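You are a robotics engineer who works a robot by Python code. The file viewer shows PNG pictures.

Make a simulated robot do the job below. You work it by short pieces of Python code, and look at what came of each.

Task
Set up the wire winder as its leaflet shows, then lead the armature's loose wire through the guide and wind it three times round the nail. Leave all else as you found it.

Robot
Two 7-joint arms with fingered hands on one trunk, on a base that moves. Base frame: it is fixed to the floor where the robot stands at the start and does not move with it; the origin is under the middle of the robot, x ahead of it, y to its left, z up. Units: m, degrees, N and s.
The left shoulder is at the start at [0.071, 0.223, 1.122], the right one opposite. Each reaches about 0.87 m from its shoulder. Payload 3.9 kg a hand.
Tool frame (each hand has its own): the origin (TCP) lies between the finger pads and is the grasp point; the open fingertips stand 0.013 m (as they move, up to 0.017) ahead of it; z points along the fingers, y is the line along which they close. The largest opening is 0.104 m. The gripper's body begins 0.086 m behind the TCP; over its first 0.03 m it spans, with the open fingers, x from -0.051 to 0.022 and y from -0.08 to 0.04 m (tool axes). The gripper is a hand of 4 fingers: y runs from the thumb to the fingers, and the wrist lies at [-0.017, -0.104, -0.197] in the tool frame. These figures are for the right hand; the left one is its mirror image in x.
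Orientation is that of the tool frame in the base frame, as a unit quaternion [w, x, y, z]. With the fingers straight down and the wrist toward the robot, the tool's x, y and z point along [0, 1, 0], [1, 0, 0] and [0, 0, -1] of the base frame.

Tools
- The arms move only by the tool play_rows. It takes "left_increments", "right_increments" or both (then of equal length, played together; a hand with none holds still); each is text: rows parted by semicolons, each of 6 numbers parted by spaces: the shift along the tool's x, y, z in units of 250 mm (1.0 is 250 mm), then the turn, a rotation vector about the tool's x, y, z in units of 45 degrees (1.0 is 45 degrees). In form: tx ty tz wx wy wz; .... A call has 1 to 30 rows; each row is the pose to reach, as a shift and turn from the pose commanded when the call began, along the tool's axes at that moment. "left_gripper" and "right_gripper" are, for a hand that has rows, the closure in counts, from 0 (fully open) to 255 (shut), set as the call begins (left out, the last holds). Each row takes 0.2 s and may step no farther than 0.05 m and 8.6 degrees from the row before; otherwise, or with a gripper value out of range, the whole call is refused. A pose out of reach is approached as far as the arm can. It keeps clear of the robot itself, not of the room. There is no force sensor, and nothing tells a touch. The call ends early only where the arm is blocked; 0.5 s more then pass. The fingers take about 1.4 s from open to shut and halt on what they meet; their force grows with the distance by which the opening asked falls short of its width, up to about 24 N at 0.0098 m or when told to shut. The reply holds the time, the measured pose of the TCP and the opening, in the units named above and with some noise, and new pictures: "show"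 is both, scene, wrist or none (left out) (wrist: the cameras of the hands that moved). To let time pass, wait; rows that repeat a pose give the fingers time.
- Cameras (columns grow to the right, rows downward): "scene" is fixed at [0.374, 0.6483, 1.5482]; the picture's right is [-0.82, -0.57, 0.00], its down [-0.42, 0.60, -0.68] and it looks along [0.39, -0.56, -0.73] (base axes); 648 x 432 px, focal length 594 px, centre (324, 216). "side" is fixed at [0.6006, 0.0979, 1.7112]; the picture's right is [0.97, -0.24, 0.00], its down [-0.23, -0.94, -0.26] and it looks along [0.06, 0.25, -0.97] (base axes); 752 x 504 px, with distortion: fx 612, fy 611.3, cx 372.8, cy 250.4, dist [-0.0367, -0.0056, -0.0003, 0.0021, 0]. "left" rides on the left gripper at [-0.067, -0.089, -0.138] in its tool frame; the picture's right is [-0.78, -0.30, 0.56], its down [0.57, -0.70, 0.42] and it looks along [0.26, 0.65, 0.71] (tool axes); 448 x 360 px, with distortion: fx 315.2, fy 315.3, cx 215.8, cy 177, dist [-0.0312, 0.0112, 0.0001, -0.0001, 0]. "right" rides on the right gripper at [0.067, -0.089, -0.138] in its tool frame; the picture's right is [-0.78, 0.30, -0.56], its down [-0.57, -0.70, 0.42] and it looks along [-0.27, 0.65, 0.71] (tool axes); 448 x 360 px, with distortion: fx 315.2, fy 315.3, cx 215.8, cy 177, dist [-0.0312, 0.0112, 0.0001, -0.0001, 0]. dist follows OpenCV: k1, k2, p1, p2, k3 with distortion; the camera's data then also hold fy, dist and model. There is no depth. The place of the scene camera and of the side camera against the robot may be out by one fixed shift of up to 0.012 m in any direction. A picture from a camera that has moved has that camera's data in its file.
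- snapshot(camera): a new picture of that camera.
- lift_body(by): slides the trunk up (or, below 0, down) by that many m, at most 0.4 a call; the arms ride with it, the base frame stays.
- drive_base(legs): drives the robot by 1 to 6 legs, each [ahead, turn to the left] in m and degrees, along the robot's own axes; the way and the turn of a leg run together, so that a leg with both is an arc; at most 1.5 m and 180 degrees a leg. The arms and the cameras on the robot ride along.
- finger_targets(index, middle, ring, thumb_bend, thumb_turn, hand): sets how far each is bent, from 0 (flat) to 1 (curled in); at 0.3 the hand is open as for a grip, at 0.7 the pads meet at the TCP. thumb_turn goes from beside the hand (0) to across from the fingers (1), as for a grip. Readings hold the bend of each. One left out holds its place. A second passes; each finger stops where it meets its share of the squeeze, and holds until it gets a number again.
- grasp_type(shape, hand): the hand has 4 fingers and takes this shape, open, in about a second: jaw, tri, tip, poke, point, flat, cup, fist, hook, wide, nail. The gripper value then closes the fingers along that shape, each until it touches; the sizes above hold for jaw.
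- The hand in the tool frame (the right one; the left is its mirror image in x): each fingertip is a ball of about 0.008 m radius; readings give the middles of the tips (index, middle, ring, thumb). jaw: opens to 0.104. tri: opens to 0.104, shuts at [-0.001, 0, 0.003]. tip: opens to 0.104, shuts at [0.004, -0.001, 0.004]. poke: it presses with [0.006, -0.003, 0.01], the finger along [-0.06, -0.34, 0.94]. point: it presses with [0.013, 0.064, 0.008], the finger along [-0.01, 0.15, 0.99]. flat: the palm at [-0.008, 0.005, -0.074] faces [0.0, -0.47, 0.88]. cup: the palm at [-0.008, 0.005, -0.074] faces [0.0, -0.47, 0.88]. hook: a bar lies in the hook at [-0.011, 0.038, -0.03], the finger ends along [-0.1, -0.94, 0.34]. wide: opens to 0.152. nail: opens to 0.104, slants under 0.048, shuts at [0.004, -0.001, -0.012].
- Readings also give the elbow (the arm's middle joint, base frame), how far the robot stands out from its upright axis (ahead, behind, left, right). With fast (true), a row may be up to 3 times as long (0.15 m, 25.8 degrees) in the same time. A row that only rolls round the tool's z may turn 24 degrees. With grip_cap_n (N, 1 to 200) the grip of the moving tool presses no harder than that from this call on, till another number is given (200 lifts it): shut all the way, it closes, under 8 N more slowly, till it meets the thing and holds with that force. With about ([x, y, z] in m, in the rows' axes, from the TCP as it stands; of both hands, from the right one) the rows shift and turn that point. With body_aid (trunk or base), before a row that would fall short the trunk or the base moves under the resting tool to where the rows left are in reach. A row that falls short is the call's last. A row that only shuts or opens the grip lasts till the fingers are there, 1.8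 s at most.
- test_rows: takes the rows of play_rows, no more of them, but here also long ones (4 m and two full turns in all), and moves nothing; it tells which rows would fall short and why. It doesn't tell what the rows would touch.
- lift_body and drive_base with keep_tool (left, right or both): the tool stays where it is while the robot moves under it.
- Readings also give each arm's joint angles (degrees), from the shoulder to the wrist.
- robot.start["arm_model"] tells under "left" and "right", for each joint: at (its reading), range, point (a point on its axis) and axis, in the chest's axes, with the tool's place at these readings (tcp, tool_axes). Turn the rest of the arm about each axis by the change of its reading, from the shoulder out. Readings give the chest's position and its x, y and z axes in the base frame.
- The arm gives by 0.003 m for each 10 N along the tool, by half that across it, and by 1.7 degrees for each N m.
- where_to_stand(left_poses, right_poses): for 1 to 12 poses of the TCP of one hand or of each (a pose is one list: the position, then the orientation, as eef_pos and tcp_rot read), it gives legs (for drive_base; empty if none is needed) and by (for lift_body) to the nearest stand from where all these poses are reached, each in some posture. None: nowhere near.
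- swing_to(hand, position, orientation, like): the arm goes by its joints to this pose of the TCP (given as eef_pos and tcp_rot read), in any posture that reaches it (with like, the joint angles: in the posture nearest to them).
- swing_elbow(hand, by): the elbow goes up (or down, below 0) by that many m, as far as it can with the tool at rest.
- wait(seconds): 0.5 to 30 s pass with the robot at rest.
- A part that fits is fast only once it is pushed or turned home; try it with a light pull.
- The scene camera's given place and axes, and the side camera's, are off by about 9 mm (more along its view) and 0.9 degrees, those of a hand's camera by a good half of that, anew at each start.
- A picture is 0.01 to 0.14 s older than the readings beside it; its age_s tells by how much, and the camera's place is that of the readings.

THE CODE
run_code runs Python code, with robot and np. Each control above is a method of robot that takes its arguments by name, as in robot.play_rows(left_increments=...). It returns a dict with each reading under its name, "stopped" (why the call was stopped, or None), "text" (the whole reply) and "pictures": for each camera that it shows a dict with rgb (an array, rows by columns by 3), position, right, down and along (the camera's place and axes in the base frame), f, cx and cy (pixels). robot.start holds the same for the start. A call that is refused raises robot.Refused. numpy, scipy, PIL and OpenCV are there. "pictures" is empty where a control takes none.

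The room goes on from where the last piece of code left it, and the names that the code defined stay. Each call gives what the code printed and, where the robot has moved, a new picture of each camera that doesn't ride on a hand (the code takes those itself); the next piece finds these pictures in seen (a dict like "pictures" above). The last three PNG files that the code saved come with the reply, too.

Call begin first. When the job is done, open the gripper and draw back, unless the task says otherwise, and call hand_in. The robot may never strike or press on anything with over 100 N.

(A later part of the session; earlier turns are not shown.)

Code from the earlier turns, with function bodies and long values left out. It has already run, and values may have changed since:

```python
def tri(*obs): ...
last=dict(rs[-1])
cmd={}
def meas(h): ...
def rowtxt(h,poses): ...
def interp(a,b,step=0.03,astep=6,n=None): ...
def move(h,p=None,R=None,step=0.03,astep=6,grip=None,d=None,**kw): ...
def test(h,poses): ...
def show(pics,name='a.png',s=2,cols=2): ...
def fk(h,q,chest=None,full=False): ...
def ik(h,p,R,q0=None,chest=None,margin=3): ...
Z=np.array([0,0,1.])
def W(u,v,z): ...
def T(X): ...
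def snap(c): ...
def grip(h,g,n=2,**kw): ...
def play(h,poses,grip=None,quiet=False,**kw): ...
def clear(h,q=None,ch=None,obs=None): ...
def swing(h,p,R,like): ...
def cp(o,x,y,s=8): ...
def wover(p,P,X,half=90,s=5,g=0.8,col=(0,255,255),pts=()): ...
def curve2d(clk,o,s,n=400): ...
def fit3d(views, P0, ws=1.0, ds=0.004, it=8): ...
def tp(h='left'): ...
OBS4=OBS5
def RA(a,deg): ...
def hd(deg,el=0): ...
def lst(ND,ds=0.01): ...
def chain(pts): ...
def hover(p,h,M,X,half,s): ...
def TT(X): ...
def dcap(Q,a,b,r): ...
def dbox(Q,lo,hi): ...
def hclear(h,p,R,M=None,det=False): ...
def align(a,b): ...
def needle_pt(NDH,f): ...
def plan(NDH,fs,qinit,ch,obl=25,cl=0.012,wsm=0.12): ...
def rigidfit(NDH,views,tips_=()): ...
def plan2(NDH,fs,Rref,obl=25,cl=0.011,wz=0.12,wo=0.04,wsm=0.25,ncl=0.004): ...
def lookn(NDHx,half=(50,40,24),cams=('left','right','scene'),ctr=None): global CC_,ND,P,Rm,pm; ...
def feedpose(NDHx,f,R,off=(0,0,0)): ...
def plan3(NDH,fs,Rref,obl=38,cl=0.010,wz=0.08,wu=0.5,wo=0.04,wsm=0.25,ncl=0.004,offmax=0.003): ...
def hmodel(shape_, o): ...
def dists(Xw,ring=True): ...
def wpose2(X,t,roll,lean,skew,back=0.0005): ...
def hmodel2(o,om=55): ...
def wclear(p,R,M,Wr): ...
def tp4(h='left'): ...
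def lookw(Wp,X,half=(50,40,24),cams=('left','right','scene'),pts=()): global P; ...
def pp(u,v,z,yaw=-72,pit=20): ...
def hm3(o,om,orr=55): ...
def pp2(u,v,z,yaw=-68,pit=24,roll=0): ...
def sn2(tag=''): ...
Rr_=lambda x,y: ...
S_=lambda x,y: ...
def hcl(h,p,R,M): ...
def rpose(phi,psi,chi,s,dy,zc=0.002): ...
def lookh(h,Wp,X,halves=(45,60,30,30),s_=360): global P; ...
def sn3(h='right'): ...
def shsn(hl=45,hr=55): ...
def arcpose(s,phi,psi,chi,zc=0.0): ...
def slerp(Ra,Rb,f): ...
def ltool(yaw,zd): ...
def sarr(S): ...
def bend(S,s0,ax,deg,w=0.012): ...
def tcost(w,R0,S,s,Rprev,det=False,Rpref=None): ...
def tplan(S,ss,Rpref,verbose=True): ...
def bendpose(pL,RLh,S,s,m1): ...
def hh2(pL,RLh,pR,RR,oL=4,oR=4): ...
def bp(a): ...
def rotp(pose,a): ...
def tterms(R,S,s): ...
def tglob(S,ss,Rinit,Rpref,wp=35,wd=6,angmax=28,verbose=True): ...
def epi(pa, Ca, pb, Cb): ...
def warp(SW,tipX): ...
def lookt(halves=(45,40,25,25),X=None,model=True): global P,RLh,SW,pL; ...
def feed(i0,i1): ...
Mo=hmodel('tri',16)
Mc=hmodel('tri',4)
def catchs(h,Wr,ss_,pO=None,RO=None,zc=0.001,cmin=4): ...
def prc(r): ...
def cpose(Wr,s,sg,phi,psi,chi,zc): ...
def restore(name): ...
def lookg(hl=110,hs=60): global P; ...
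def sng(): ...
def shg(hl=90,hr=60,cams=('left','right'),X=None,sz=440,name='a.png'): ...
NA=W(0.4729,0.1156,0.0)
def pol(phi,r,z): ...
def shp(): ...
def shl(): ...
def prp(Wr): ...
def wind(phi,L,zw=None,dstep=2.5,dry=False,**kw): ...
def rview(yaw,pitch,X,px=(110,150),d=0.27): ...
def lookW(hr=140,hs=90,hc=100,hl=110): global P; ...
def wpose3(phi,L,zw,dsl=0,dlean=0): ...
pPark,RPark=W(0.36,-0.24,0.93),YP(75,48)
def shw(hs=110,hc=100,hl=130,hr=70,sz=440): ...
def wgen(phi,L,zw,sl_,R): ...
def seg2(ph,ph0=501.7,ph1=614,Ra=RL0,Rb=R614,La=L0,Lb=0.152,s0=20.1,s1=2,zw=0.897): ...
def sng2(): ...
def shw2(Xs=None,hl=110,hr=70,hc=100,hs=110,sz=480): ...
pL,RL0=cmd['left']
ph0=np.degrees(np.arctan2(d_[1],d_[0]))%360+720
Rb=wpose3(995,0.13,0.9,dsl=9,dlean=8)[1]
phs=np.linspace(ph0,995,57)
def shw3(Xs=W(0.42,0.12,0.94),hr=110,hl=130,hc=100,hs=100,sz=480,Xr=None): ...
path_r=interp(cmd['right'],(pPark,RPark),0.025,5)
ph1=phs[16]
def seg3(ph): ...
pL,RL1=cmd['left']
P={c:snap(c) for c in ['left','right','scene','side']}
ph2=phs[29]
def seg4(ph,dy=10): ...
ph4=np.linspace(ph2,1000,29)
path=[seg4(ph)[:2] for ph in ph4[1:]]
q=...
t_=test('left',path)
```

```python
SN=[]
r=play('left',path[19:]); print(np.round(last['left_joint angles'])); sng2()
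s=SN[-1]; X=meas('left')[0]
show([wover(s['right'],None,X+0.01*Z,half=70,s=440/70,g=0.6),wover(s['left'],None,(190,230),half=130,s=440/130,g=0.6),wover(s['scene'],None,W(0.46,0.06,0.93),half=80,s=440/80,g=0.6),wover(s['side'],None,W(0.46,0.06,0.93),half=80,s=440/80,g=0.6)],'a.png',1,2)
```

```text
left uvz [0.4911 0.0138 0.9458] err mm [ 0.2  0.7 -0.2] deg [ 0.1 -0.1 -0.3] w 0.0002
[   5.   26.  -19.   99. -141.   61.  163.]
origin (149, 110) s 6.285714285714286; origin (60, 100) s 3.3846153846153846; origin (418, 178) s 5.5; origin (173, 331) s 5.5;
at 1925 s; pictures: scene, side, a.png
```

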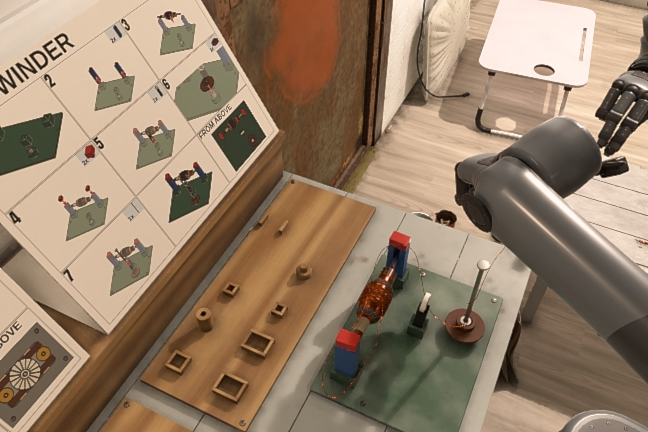

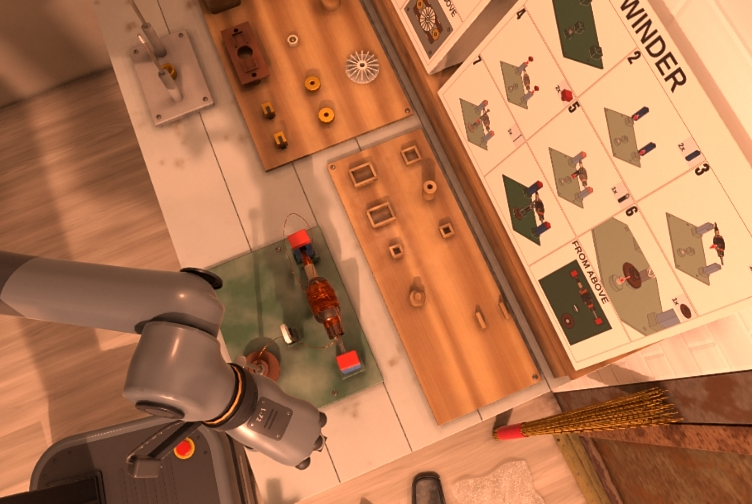

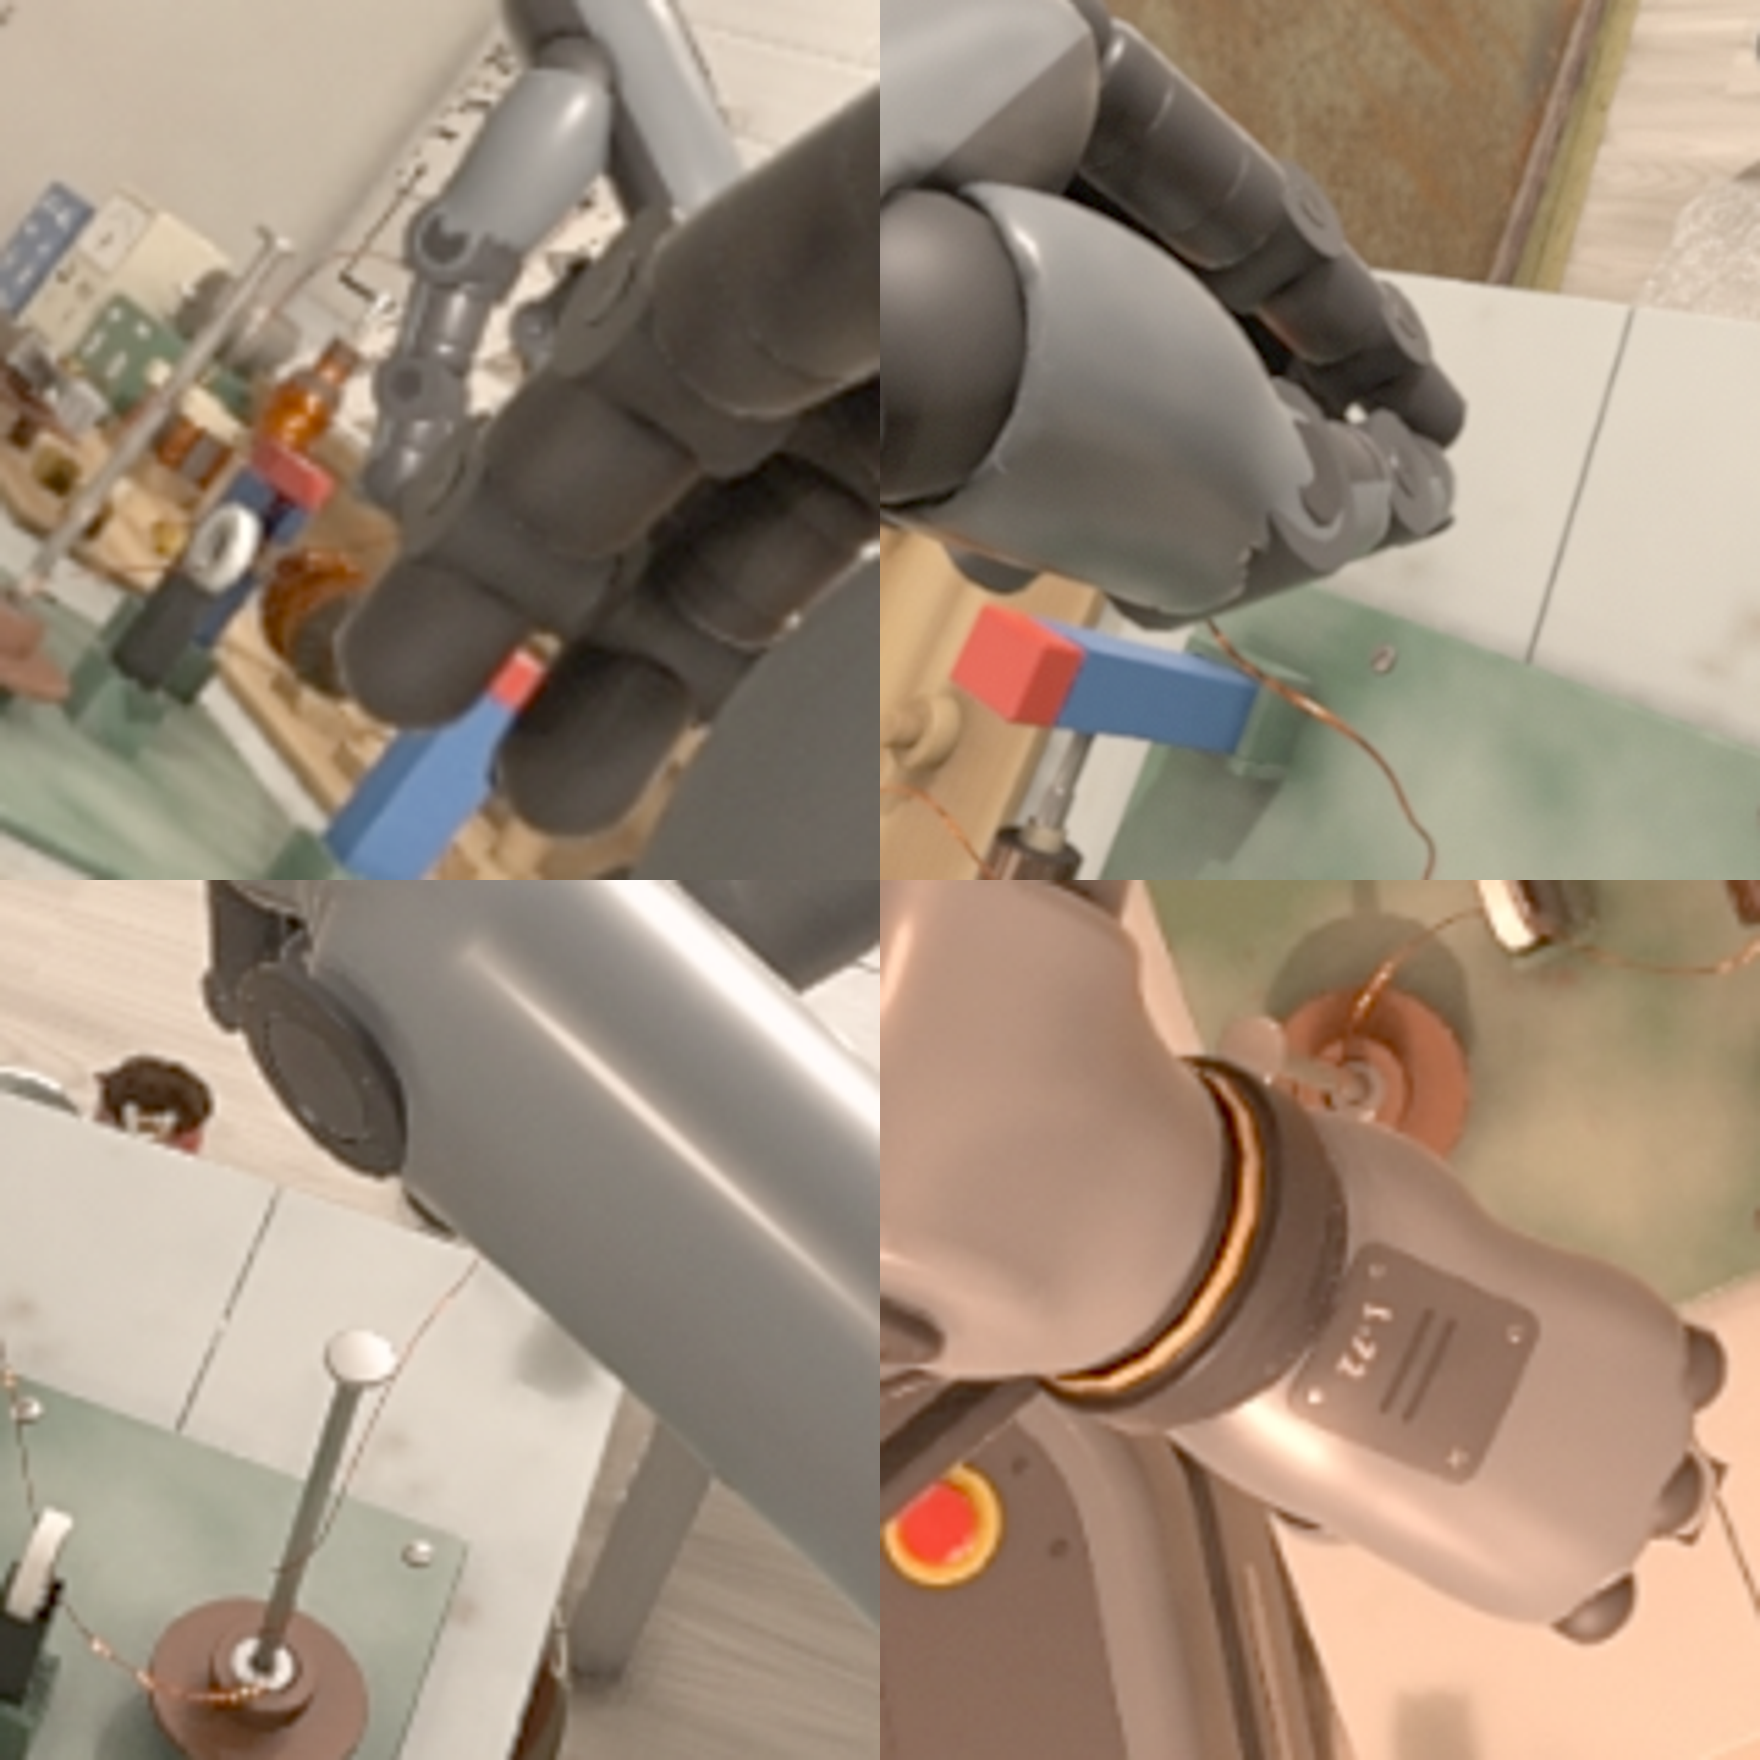

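```python
SN=[]
r=play('left',path[19:27][::-1])
print(grip('left',190,3)[0]); print(grip('left',125,3)[0]); sng2()
pL,RLh=cmd['left']
r=move('left',pL+0.035*Z+0.01*hd(260),step=0.008); sng2()
r=move('left',d=0.04*Z+0.01*hd(260),step=0.008); sng2()
shw3(Xs=W(0.44,0.05,0.97),Xr=(190,125),hr=80)
```

```text
left uvz [0.4528 0.0141 0.9463] err mm [-1.   0.5  0.3] deg [ 0.2 -0.2  0.2] w 0.0002
0.0267
0.0516
left uvz [0.4505 0.004  0.9809] err mm [-1.6  0.3 -0.1] deg [ 0.2 -0.2  0.2] w 0.0516
left uvz [ 0.4516 -0.005   1.0214] err mm [1.3 1.1 0.4] deg [ 0.2 -0.4  0.2] w 0.0516
origin (110, 45) s 3.0; origin (90, 70) s 1.8461538461538463; origin (422, 138) s 2.4; origin (134, 326) s 2.4; origin (110, 45) s 3.0; origin (90, 70) s 1.8461538461538463; origin (422, 138) s 2.4; origin (134, 326) s 2.4; origin (110, 45) s 3.0; origin (90, 70) s 1.8461538461538463; origin (422, 138) s 2.4; origin (134, 326) s 2.4;
at 1933 s; pictures: scene, side, a.png
```

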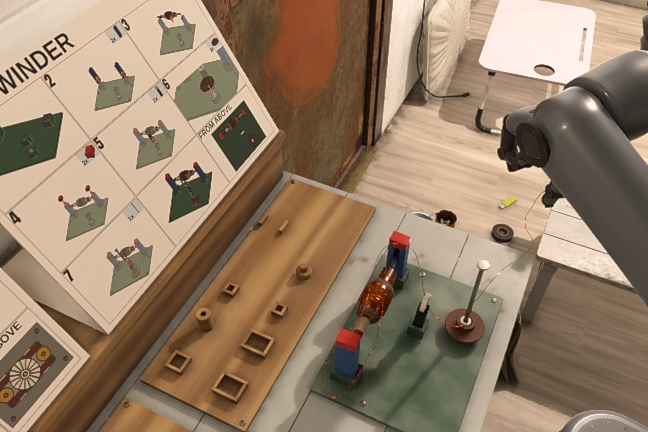

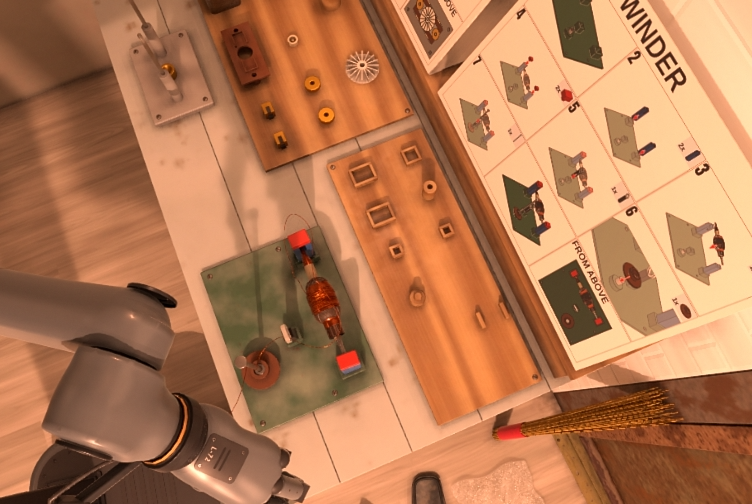

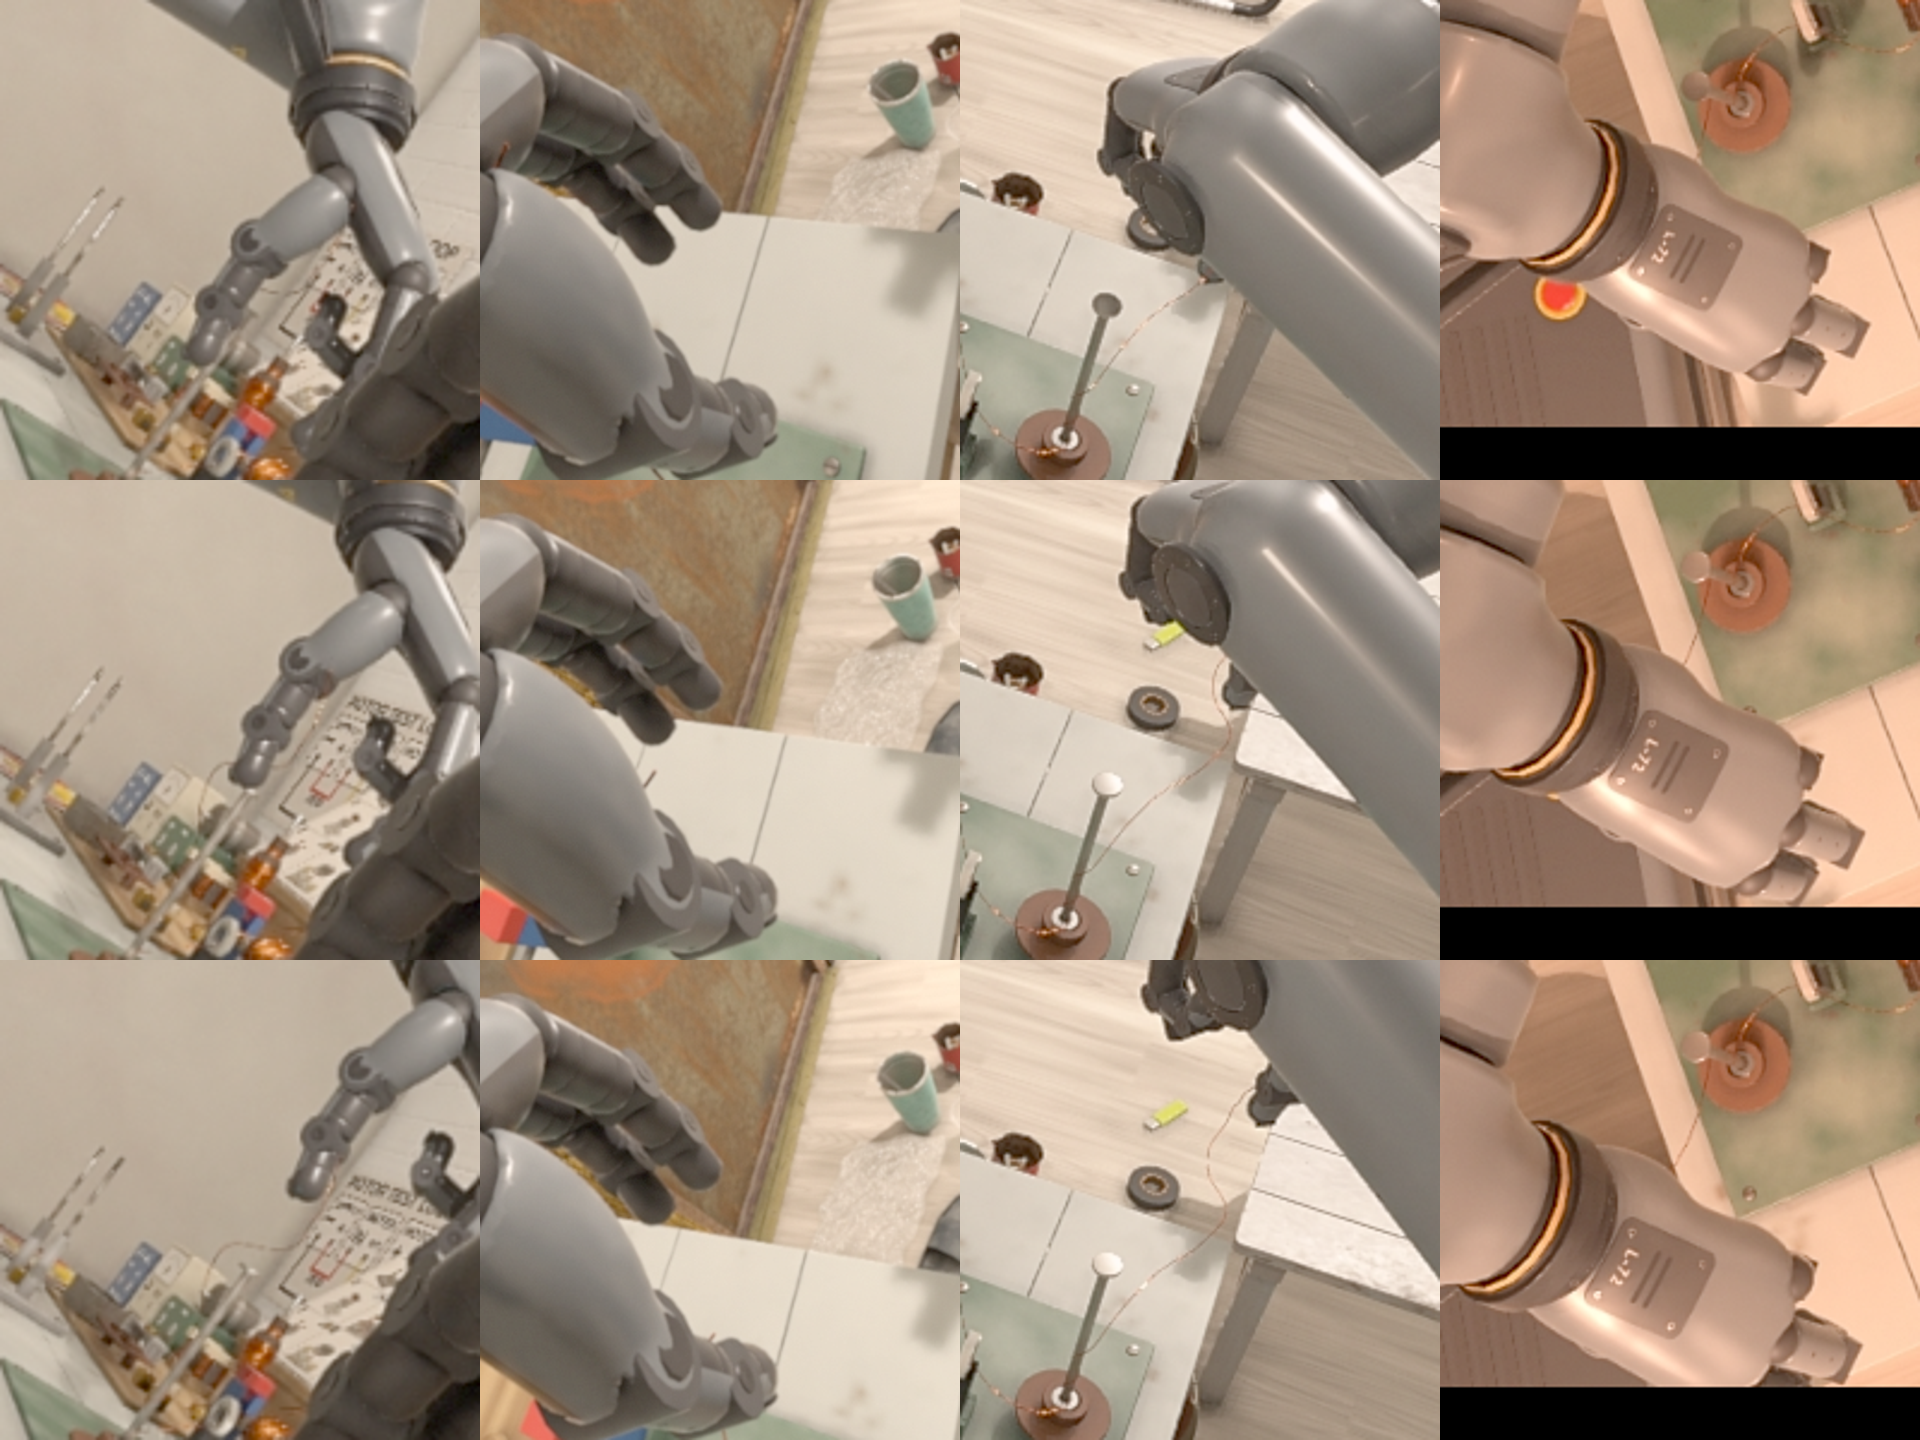

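```python
r=move('left',d=0.03*Z,step=0.01)
r=move('left',W(0.45,0.03,1.15),step=0.025)
print(np.round(last['left_joint angles']))
pS,RS=W(0.50,0.16,1.14),ltool(-10,-Z); qS,e=ik('left',pS,RS,[5,15,-40,110,-10,-85,60]); print(qS.round(),e)
P={c:snap(c) for c in ['left','right','scene','side']}
show([wover(P['right'],None,(190,125),half=80,s=5,g=0.6),wover(P['scene'],None,W(0.44,0.05,0.97),half=80,s=5,g=0.6)],'a.png',1,2)
```

```text
left uvz [ 0.4502 -0.0052  1.0499] err mm [-0.2  0.9 -1.1] deg [ 0.2 -0.4  0.2] w 0.0516
left uvz [0.4499 0.0302 1.1503] err mm [-0.1  0.2  0.3] deg [ 0.  -0.4  0.2] w 0.0517
[  11.   24.   -4.  126. -136.   95.  171.]
[  1.   9.  -8. 136.   3. -99.  11.] 0.009619575831604405
origin (110, 45) s 5; origin (442, 158) s 5;
at 1935 s; pictures: scene, side, a.png
```

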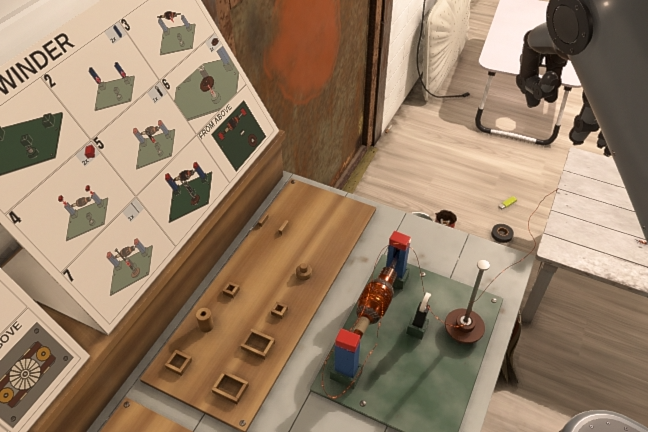

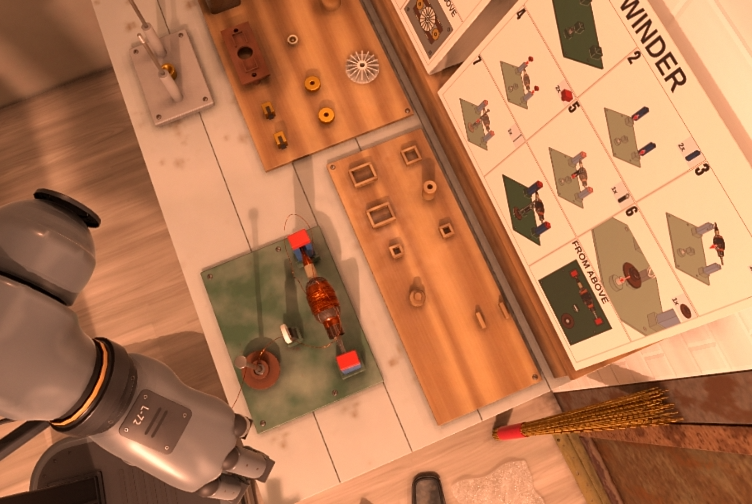

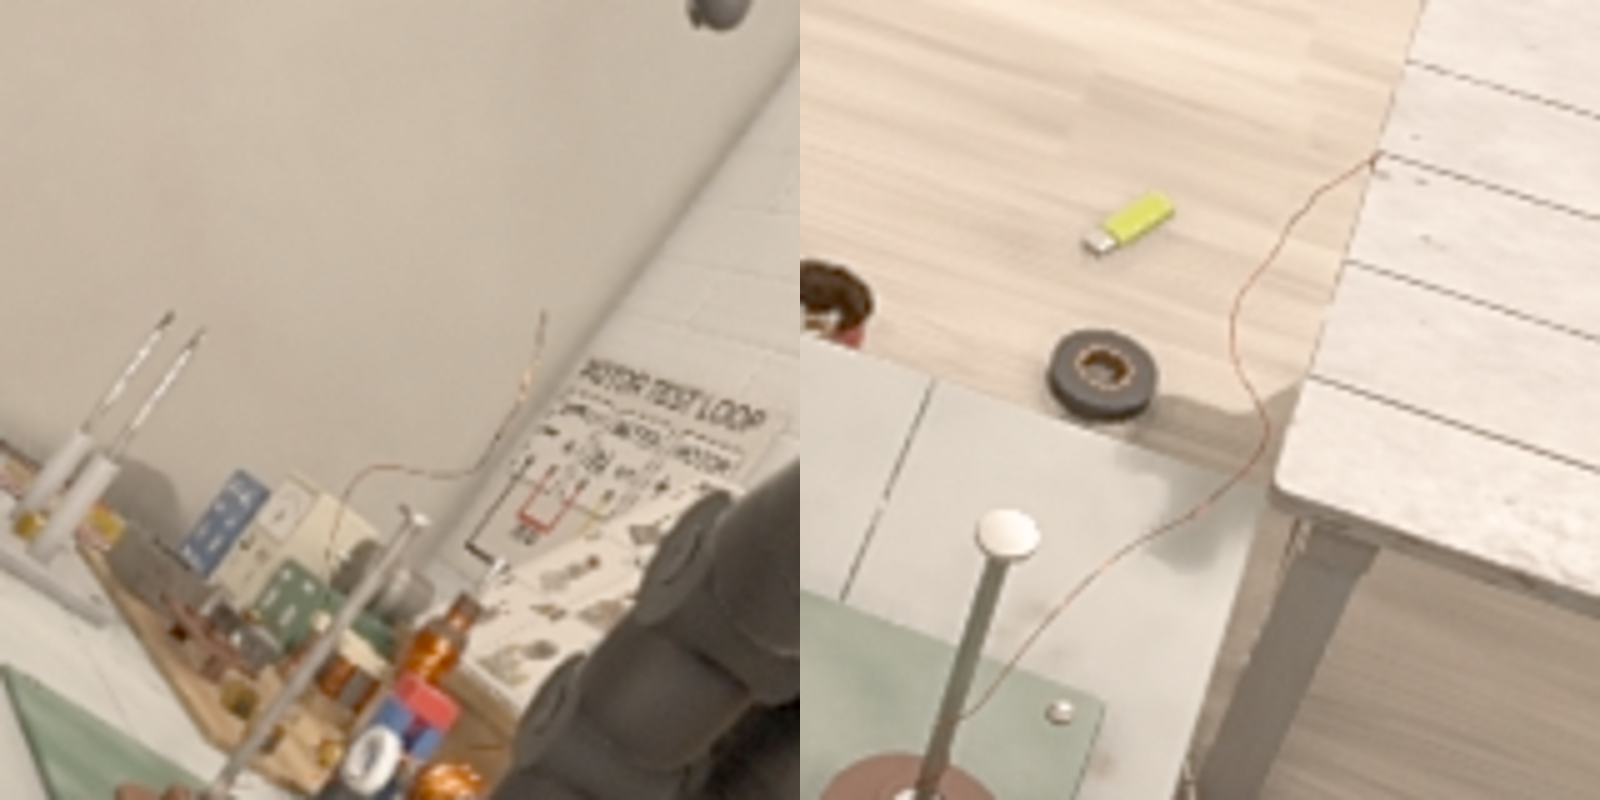

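```python
pS,RS=W(0.49,0.19,1.13),ltool(-25,-Z); qS,e=ik('left',pS,RS,[5,20,-20,125,10,-85,0]); print(qS.round(),e)
q0=np.array(last['left_joint angles']); cm=9
for f_ in np.linspace(0,1,11):
    q=q0+(qS-q0)*f_; p,R=fk('left',q,None); c_=clear('left',q,obs=OBS4); cm=min(cm,c_); print(round(f_,1),T(p),T(R[:,2]).round(2),round(c_,3))
if cm>0.05:
    try: swing('left',pS,RS,qS)
    except robot.Refused as ex: print('refused',ex)
```

```text
[ -4.  20.  -0. 138.  26. -94.   2.] 0.002200113534743041
0.0 [0.4489 0.0294 1.1494] [-0.05 -0.02 -1.  ] 0.263
0.1 [ 0.4493 -0.0265  1.2161] [ 0.18 -0.34 -0.92] 0.265
0.2 [ 0.4491 -0.0523  1.3059] [ 0.36 -0.64 -0.68] 0.267
0.3 [ 0.4591 -0.0365  1.3989] [ 0.52 -0.79 -0.33] 0.269
0.4 [0.4868 0.018  1.4691] [ 0.68 -0.73 -0.04] 0.272
0.5 [0.5301 0.0934 1.4936] [ 0.85 -0.52  0.07] 0.274
0.6 [0.5766 0.1647 1.4633] [ 0.95 -0.3  -0.07] 0.277
0.7 [0.6074 0.2104 1.3871] [ 0.91 -0.15 -0.38] 0.281
0.8 [0.6053 0.2227 1.2886] [ 0.7  -0.1  -0.71] 0.285
0.9 [0.5637 0.2097 1.1958] [ 0.36 -0.07 -0.93] 0.289
1.0 [0.49 0.19 1.13] [-0. -0. -1.] 0.277
swing None [ -4.  20.  -0. 138.  26. -94.   2.] 0.0 [-3.7, 20.8, -0.1, 138.3, 26.6, -93.9, 2.2]
at 1941 s; pictures: scene, side
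```

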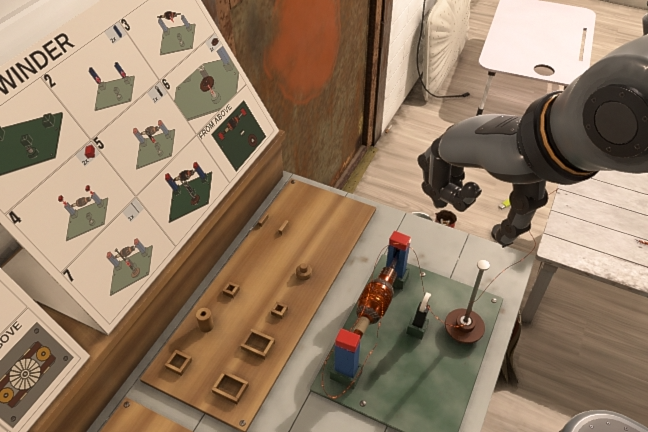

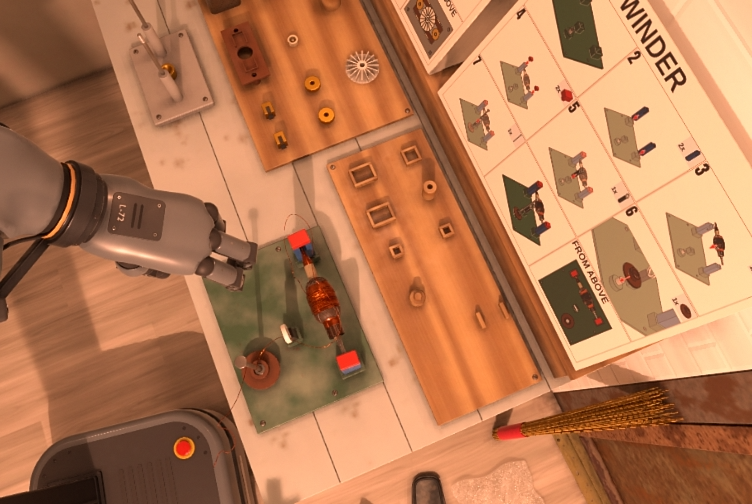

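```python
Pp=P
P={c:snap(c) for c in ['left','right','scene','side']}
show([wover(P['side'],None,W(0.43,0.05,0.97),half=70,s=6,g=0.6),wover(P['right'],None,(190,135),half=60,s=7,g=0.6),wover(P['left'],None,(300,270),half=90,s=420/90,g=0.6),wover(Pp['left'],None,(200,270),half=90,s=420/90,g=0.6)],'a.png',1,2)
```

```text
origin (155, 359) s 6; origin (130, 75) s 7; origin (210, 180) s 4.666666666666667; origin (110, 180) s 4.666666666666667;
at 1941 s; pictures: a.png
```

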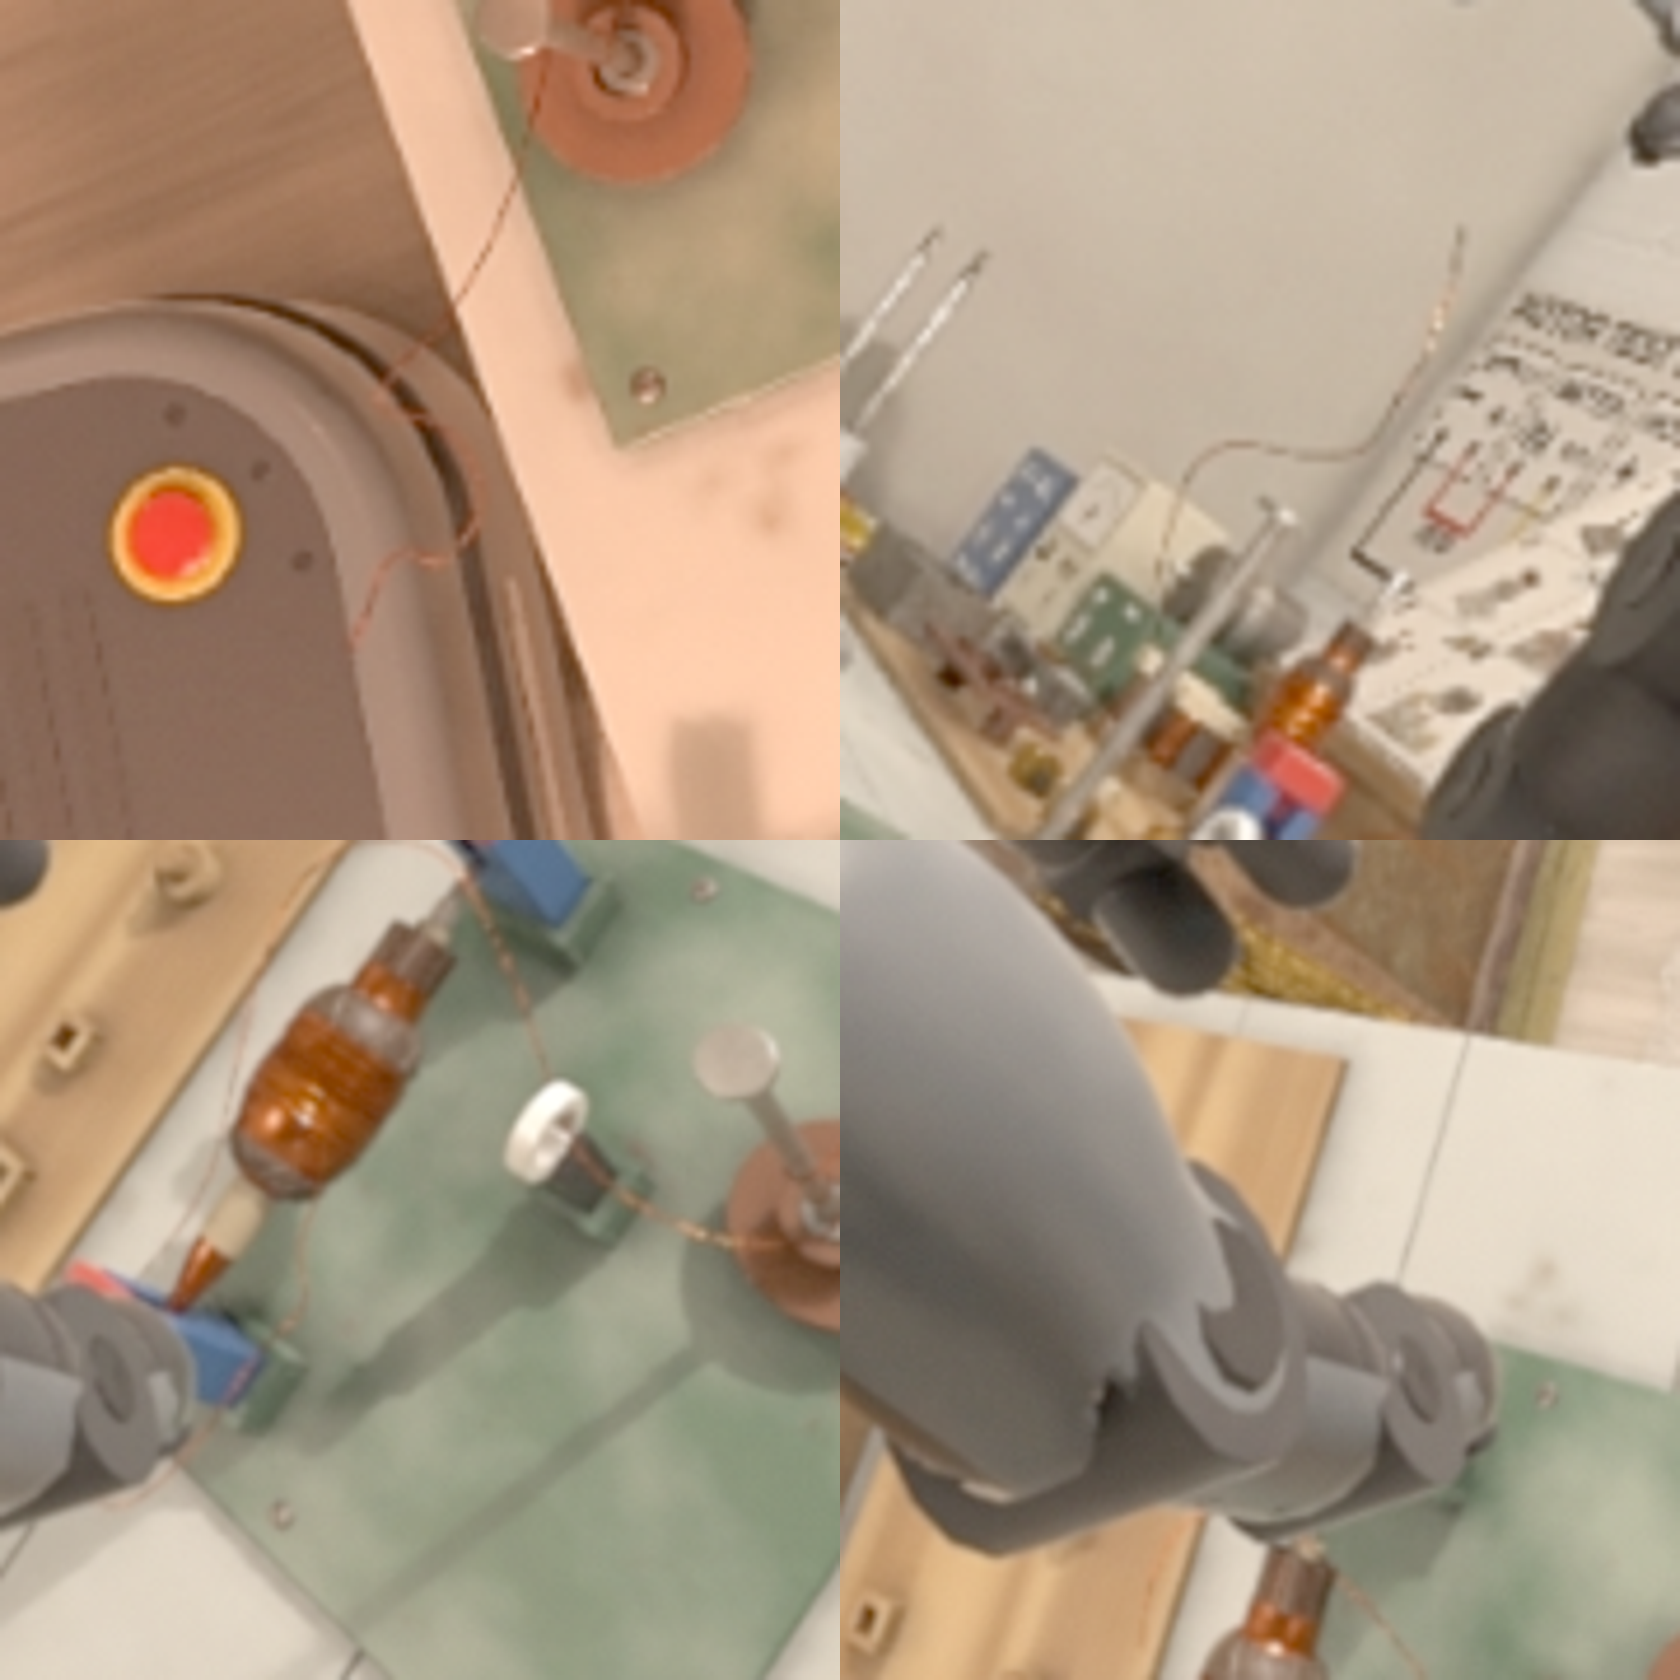

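```python
Cd=curve2d([(352,650),(368,605),(385,565),(405,552),(435,563),(462,548),(477,515),(472,470),(440,428),(400,410),(380,400),(388,375),(420,340),(460,297),(495,230),(522,160),(540,90),(549,50)],(155,359),6)
Cs=curve2d([(x-800,y) for x,y in [(1382,150),(1372,163),(1350,176),(1318,195),(1295,220),(1275,258),(1245,290),(1233,325),(1238,365),(1260,400),(1267,430),(1250,468),(1195,513),(1140,543),(1080,590),(1030,643),(990,690),(960,720)]],(442,158),5)
Cr=curve2d([(x-840,y) for x,y in [(1462,228),(1455,275),(1438,320),(1425,360),(1400,395),(1378,435),(1350,457),(1300,456),(1250,445),(1215,447),(1192,470),(1175,520),(1160,580)]],(130,75),7)
def tp3(a,b,c): 
    t_=tri((Pp['scene'],cp((442,158),a[0]-800,a[1],5)),(P['side'],cp((155,359),*b,6)),(P['right'],cp((130,75),c[0]-840,c[1],7))); print(T(t_[0]),t_[1]); return t_[0]
F_=[tp3((1382,150),(352,650),(1462,228)),tp3((1235,315),(477,505),(1365,448)),tp3((1267,428),(380,398),(1215,447))]
W0=np.vstack([F_[0],tri((Pp['scene'],cp((442,158),1318-800,195,5)),(P['side'],cp((155,359),435,563,6)))[0],F_[1],F_[2],NA+0.908*Z+0.005*hd(150)])
Wr=fit3d([(Pp['scene'],Cs),(P['side'],Cd),(P['right'],Cr)],W0,ws=0.3,it=16)
print(len(Wr)*4); prp(Wr[::2])
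show([wover(P['side'],Wr[::2],W(0.43,0.05,0.97),half=70,s=4.5,g=0.6),wover(P['right'],Wr[::2],(190,135),half=63,s=5,g=0.6),wover(Pp['scene'],Wr[::2],W(0.44,0.05,0.97),half=70,s=4.5,g=0.6)],'a.png',1,3)
```

```text
[0.4212 0.0144 1.0354] [0.6, 0.7, 0.5]
[0.4399 0.0326 0.9898] [2.2, 1.7, 1.4]
[0.4244 0.0569 0.9747] [0.8, 0.7, 0.5]
rms px 0.29
192
-117 110 1.035 | -116 101 1.033 | -115 98 1.028 | -113 99 1.021 | -112 100 1.012 | -112 98 1.003 | -111 94 0.995 | -112 88 0.989 | -115 82 0.985 | -120 78 0.982 | -125 77 0.979 | -130 76 0.974 | -131 74 0.968 | -132 69 0.961 | -130 63 0.953 | -129 57 0.947 | -127 50 0.942 | -127 43 0.938 | -127 36 0.934 | -128 30 0.93 | -131 23 0.925 | -137 17 0.92 | -150 11 0.915 | 174 7 0.911 | 
origin (155, 359) s 4.5; origin (127, 72) s 5; origin (452, 168) s 4.5;
at 1941 s; pictures: a.png
```

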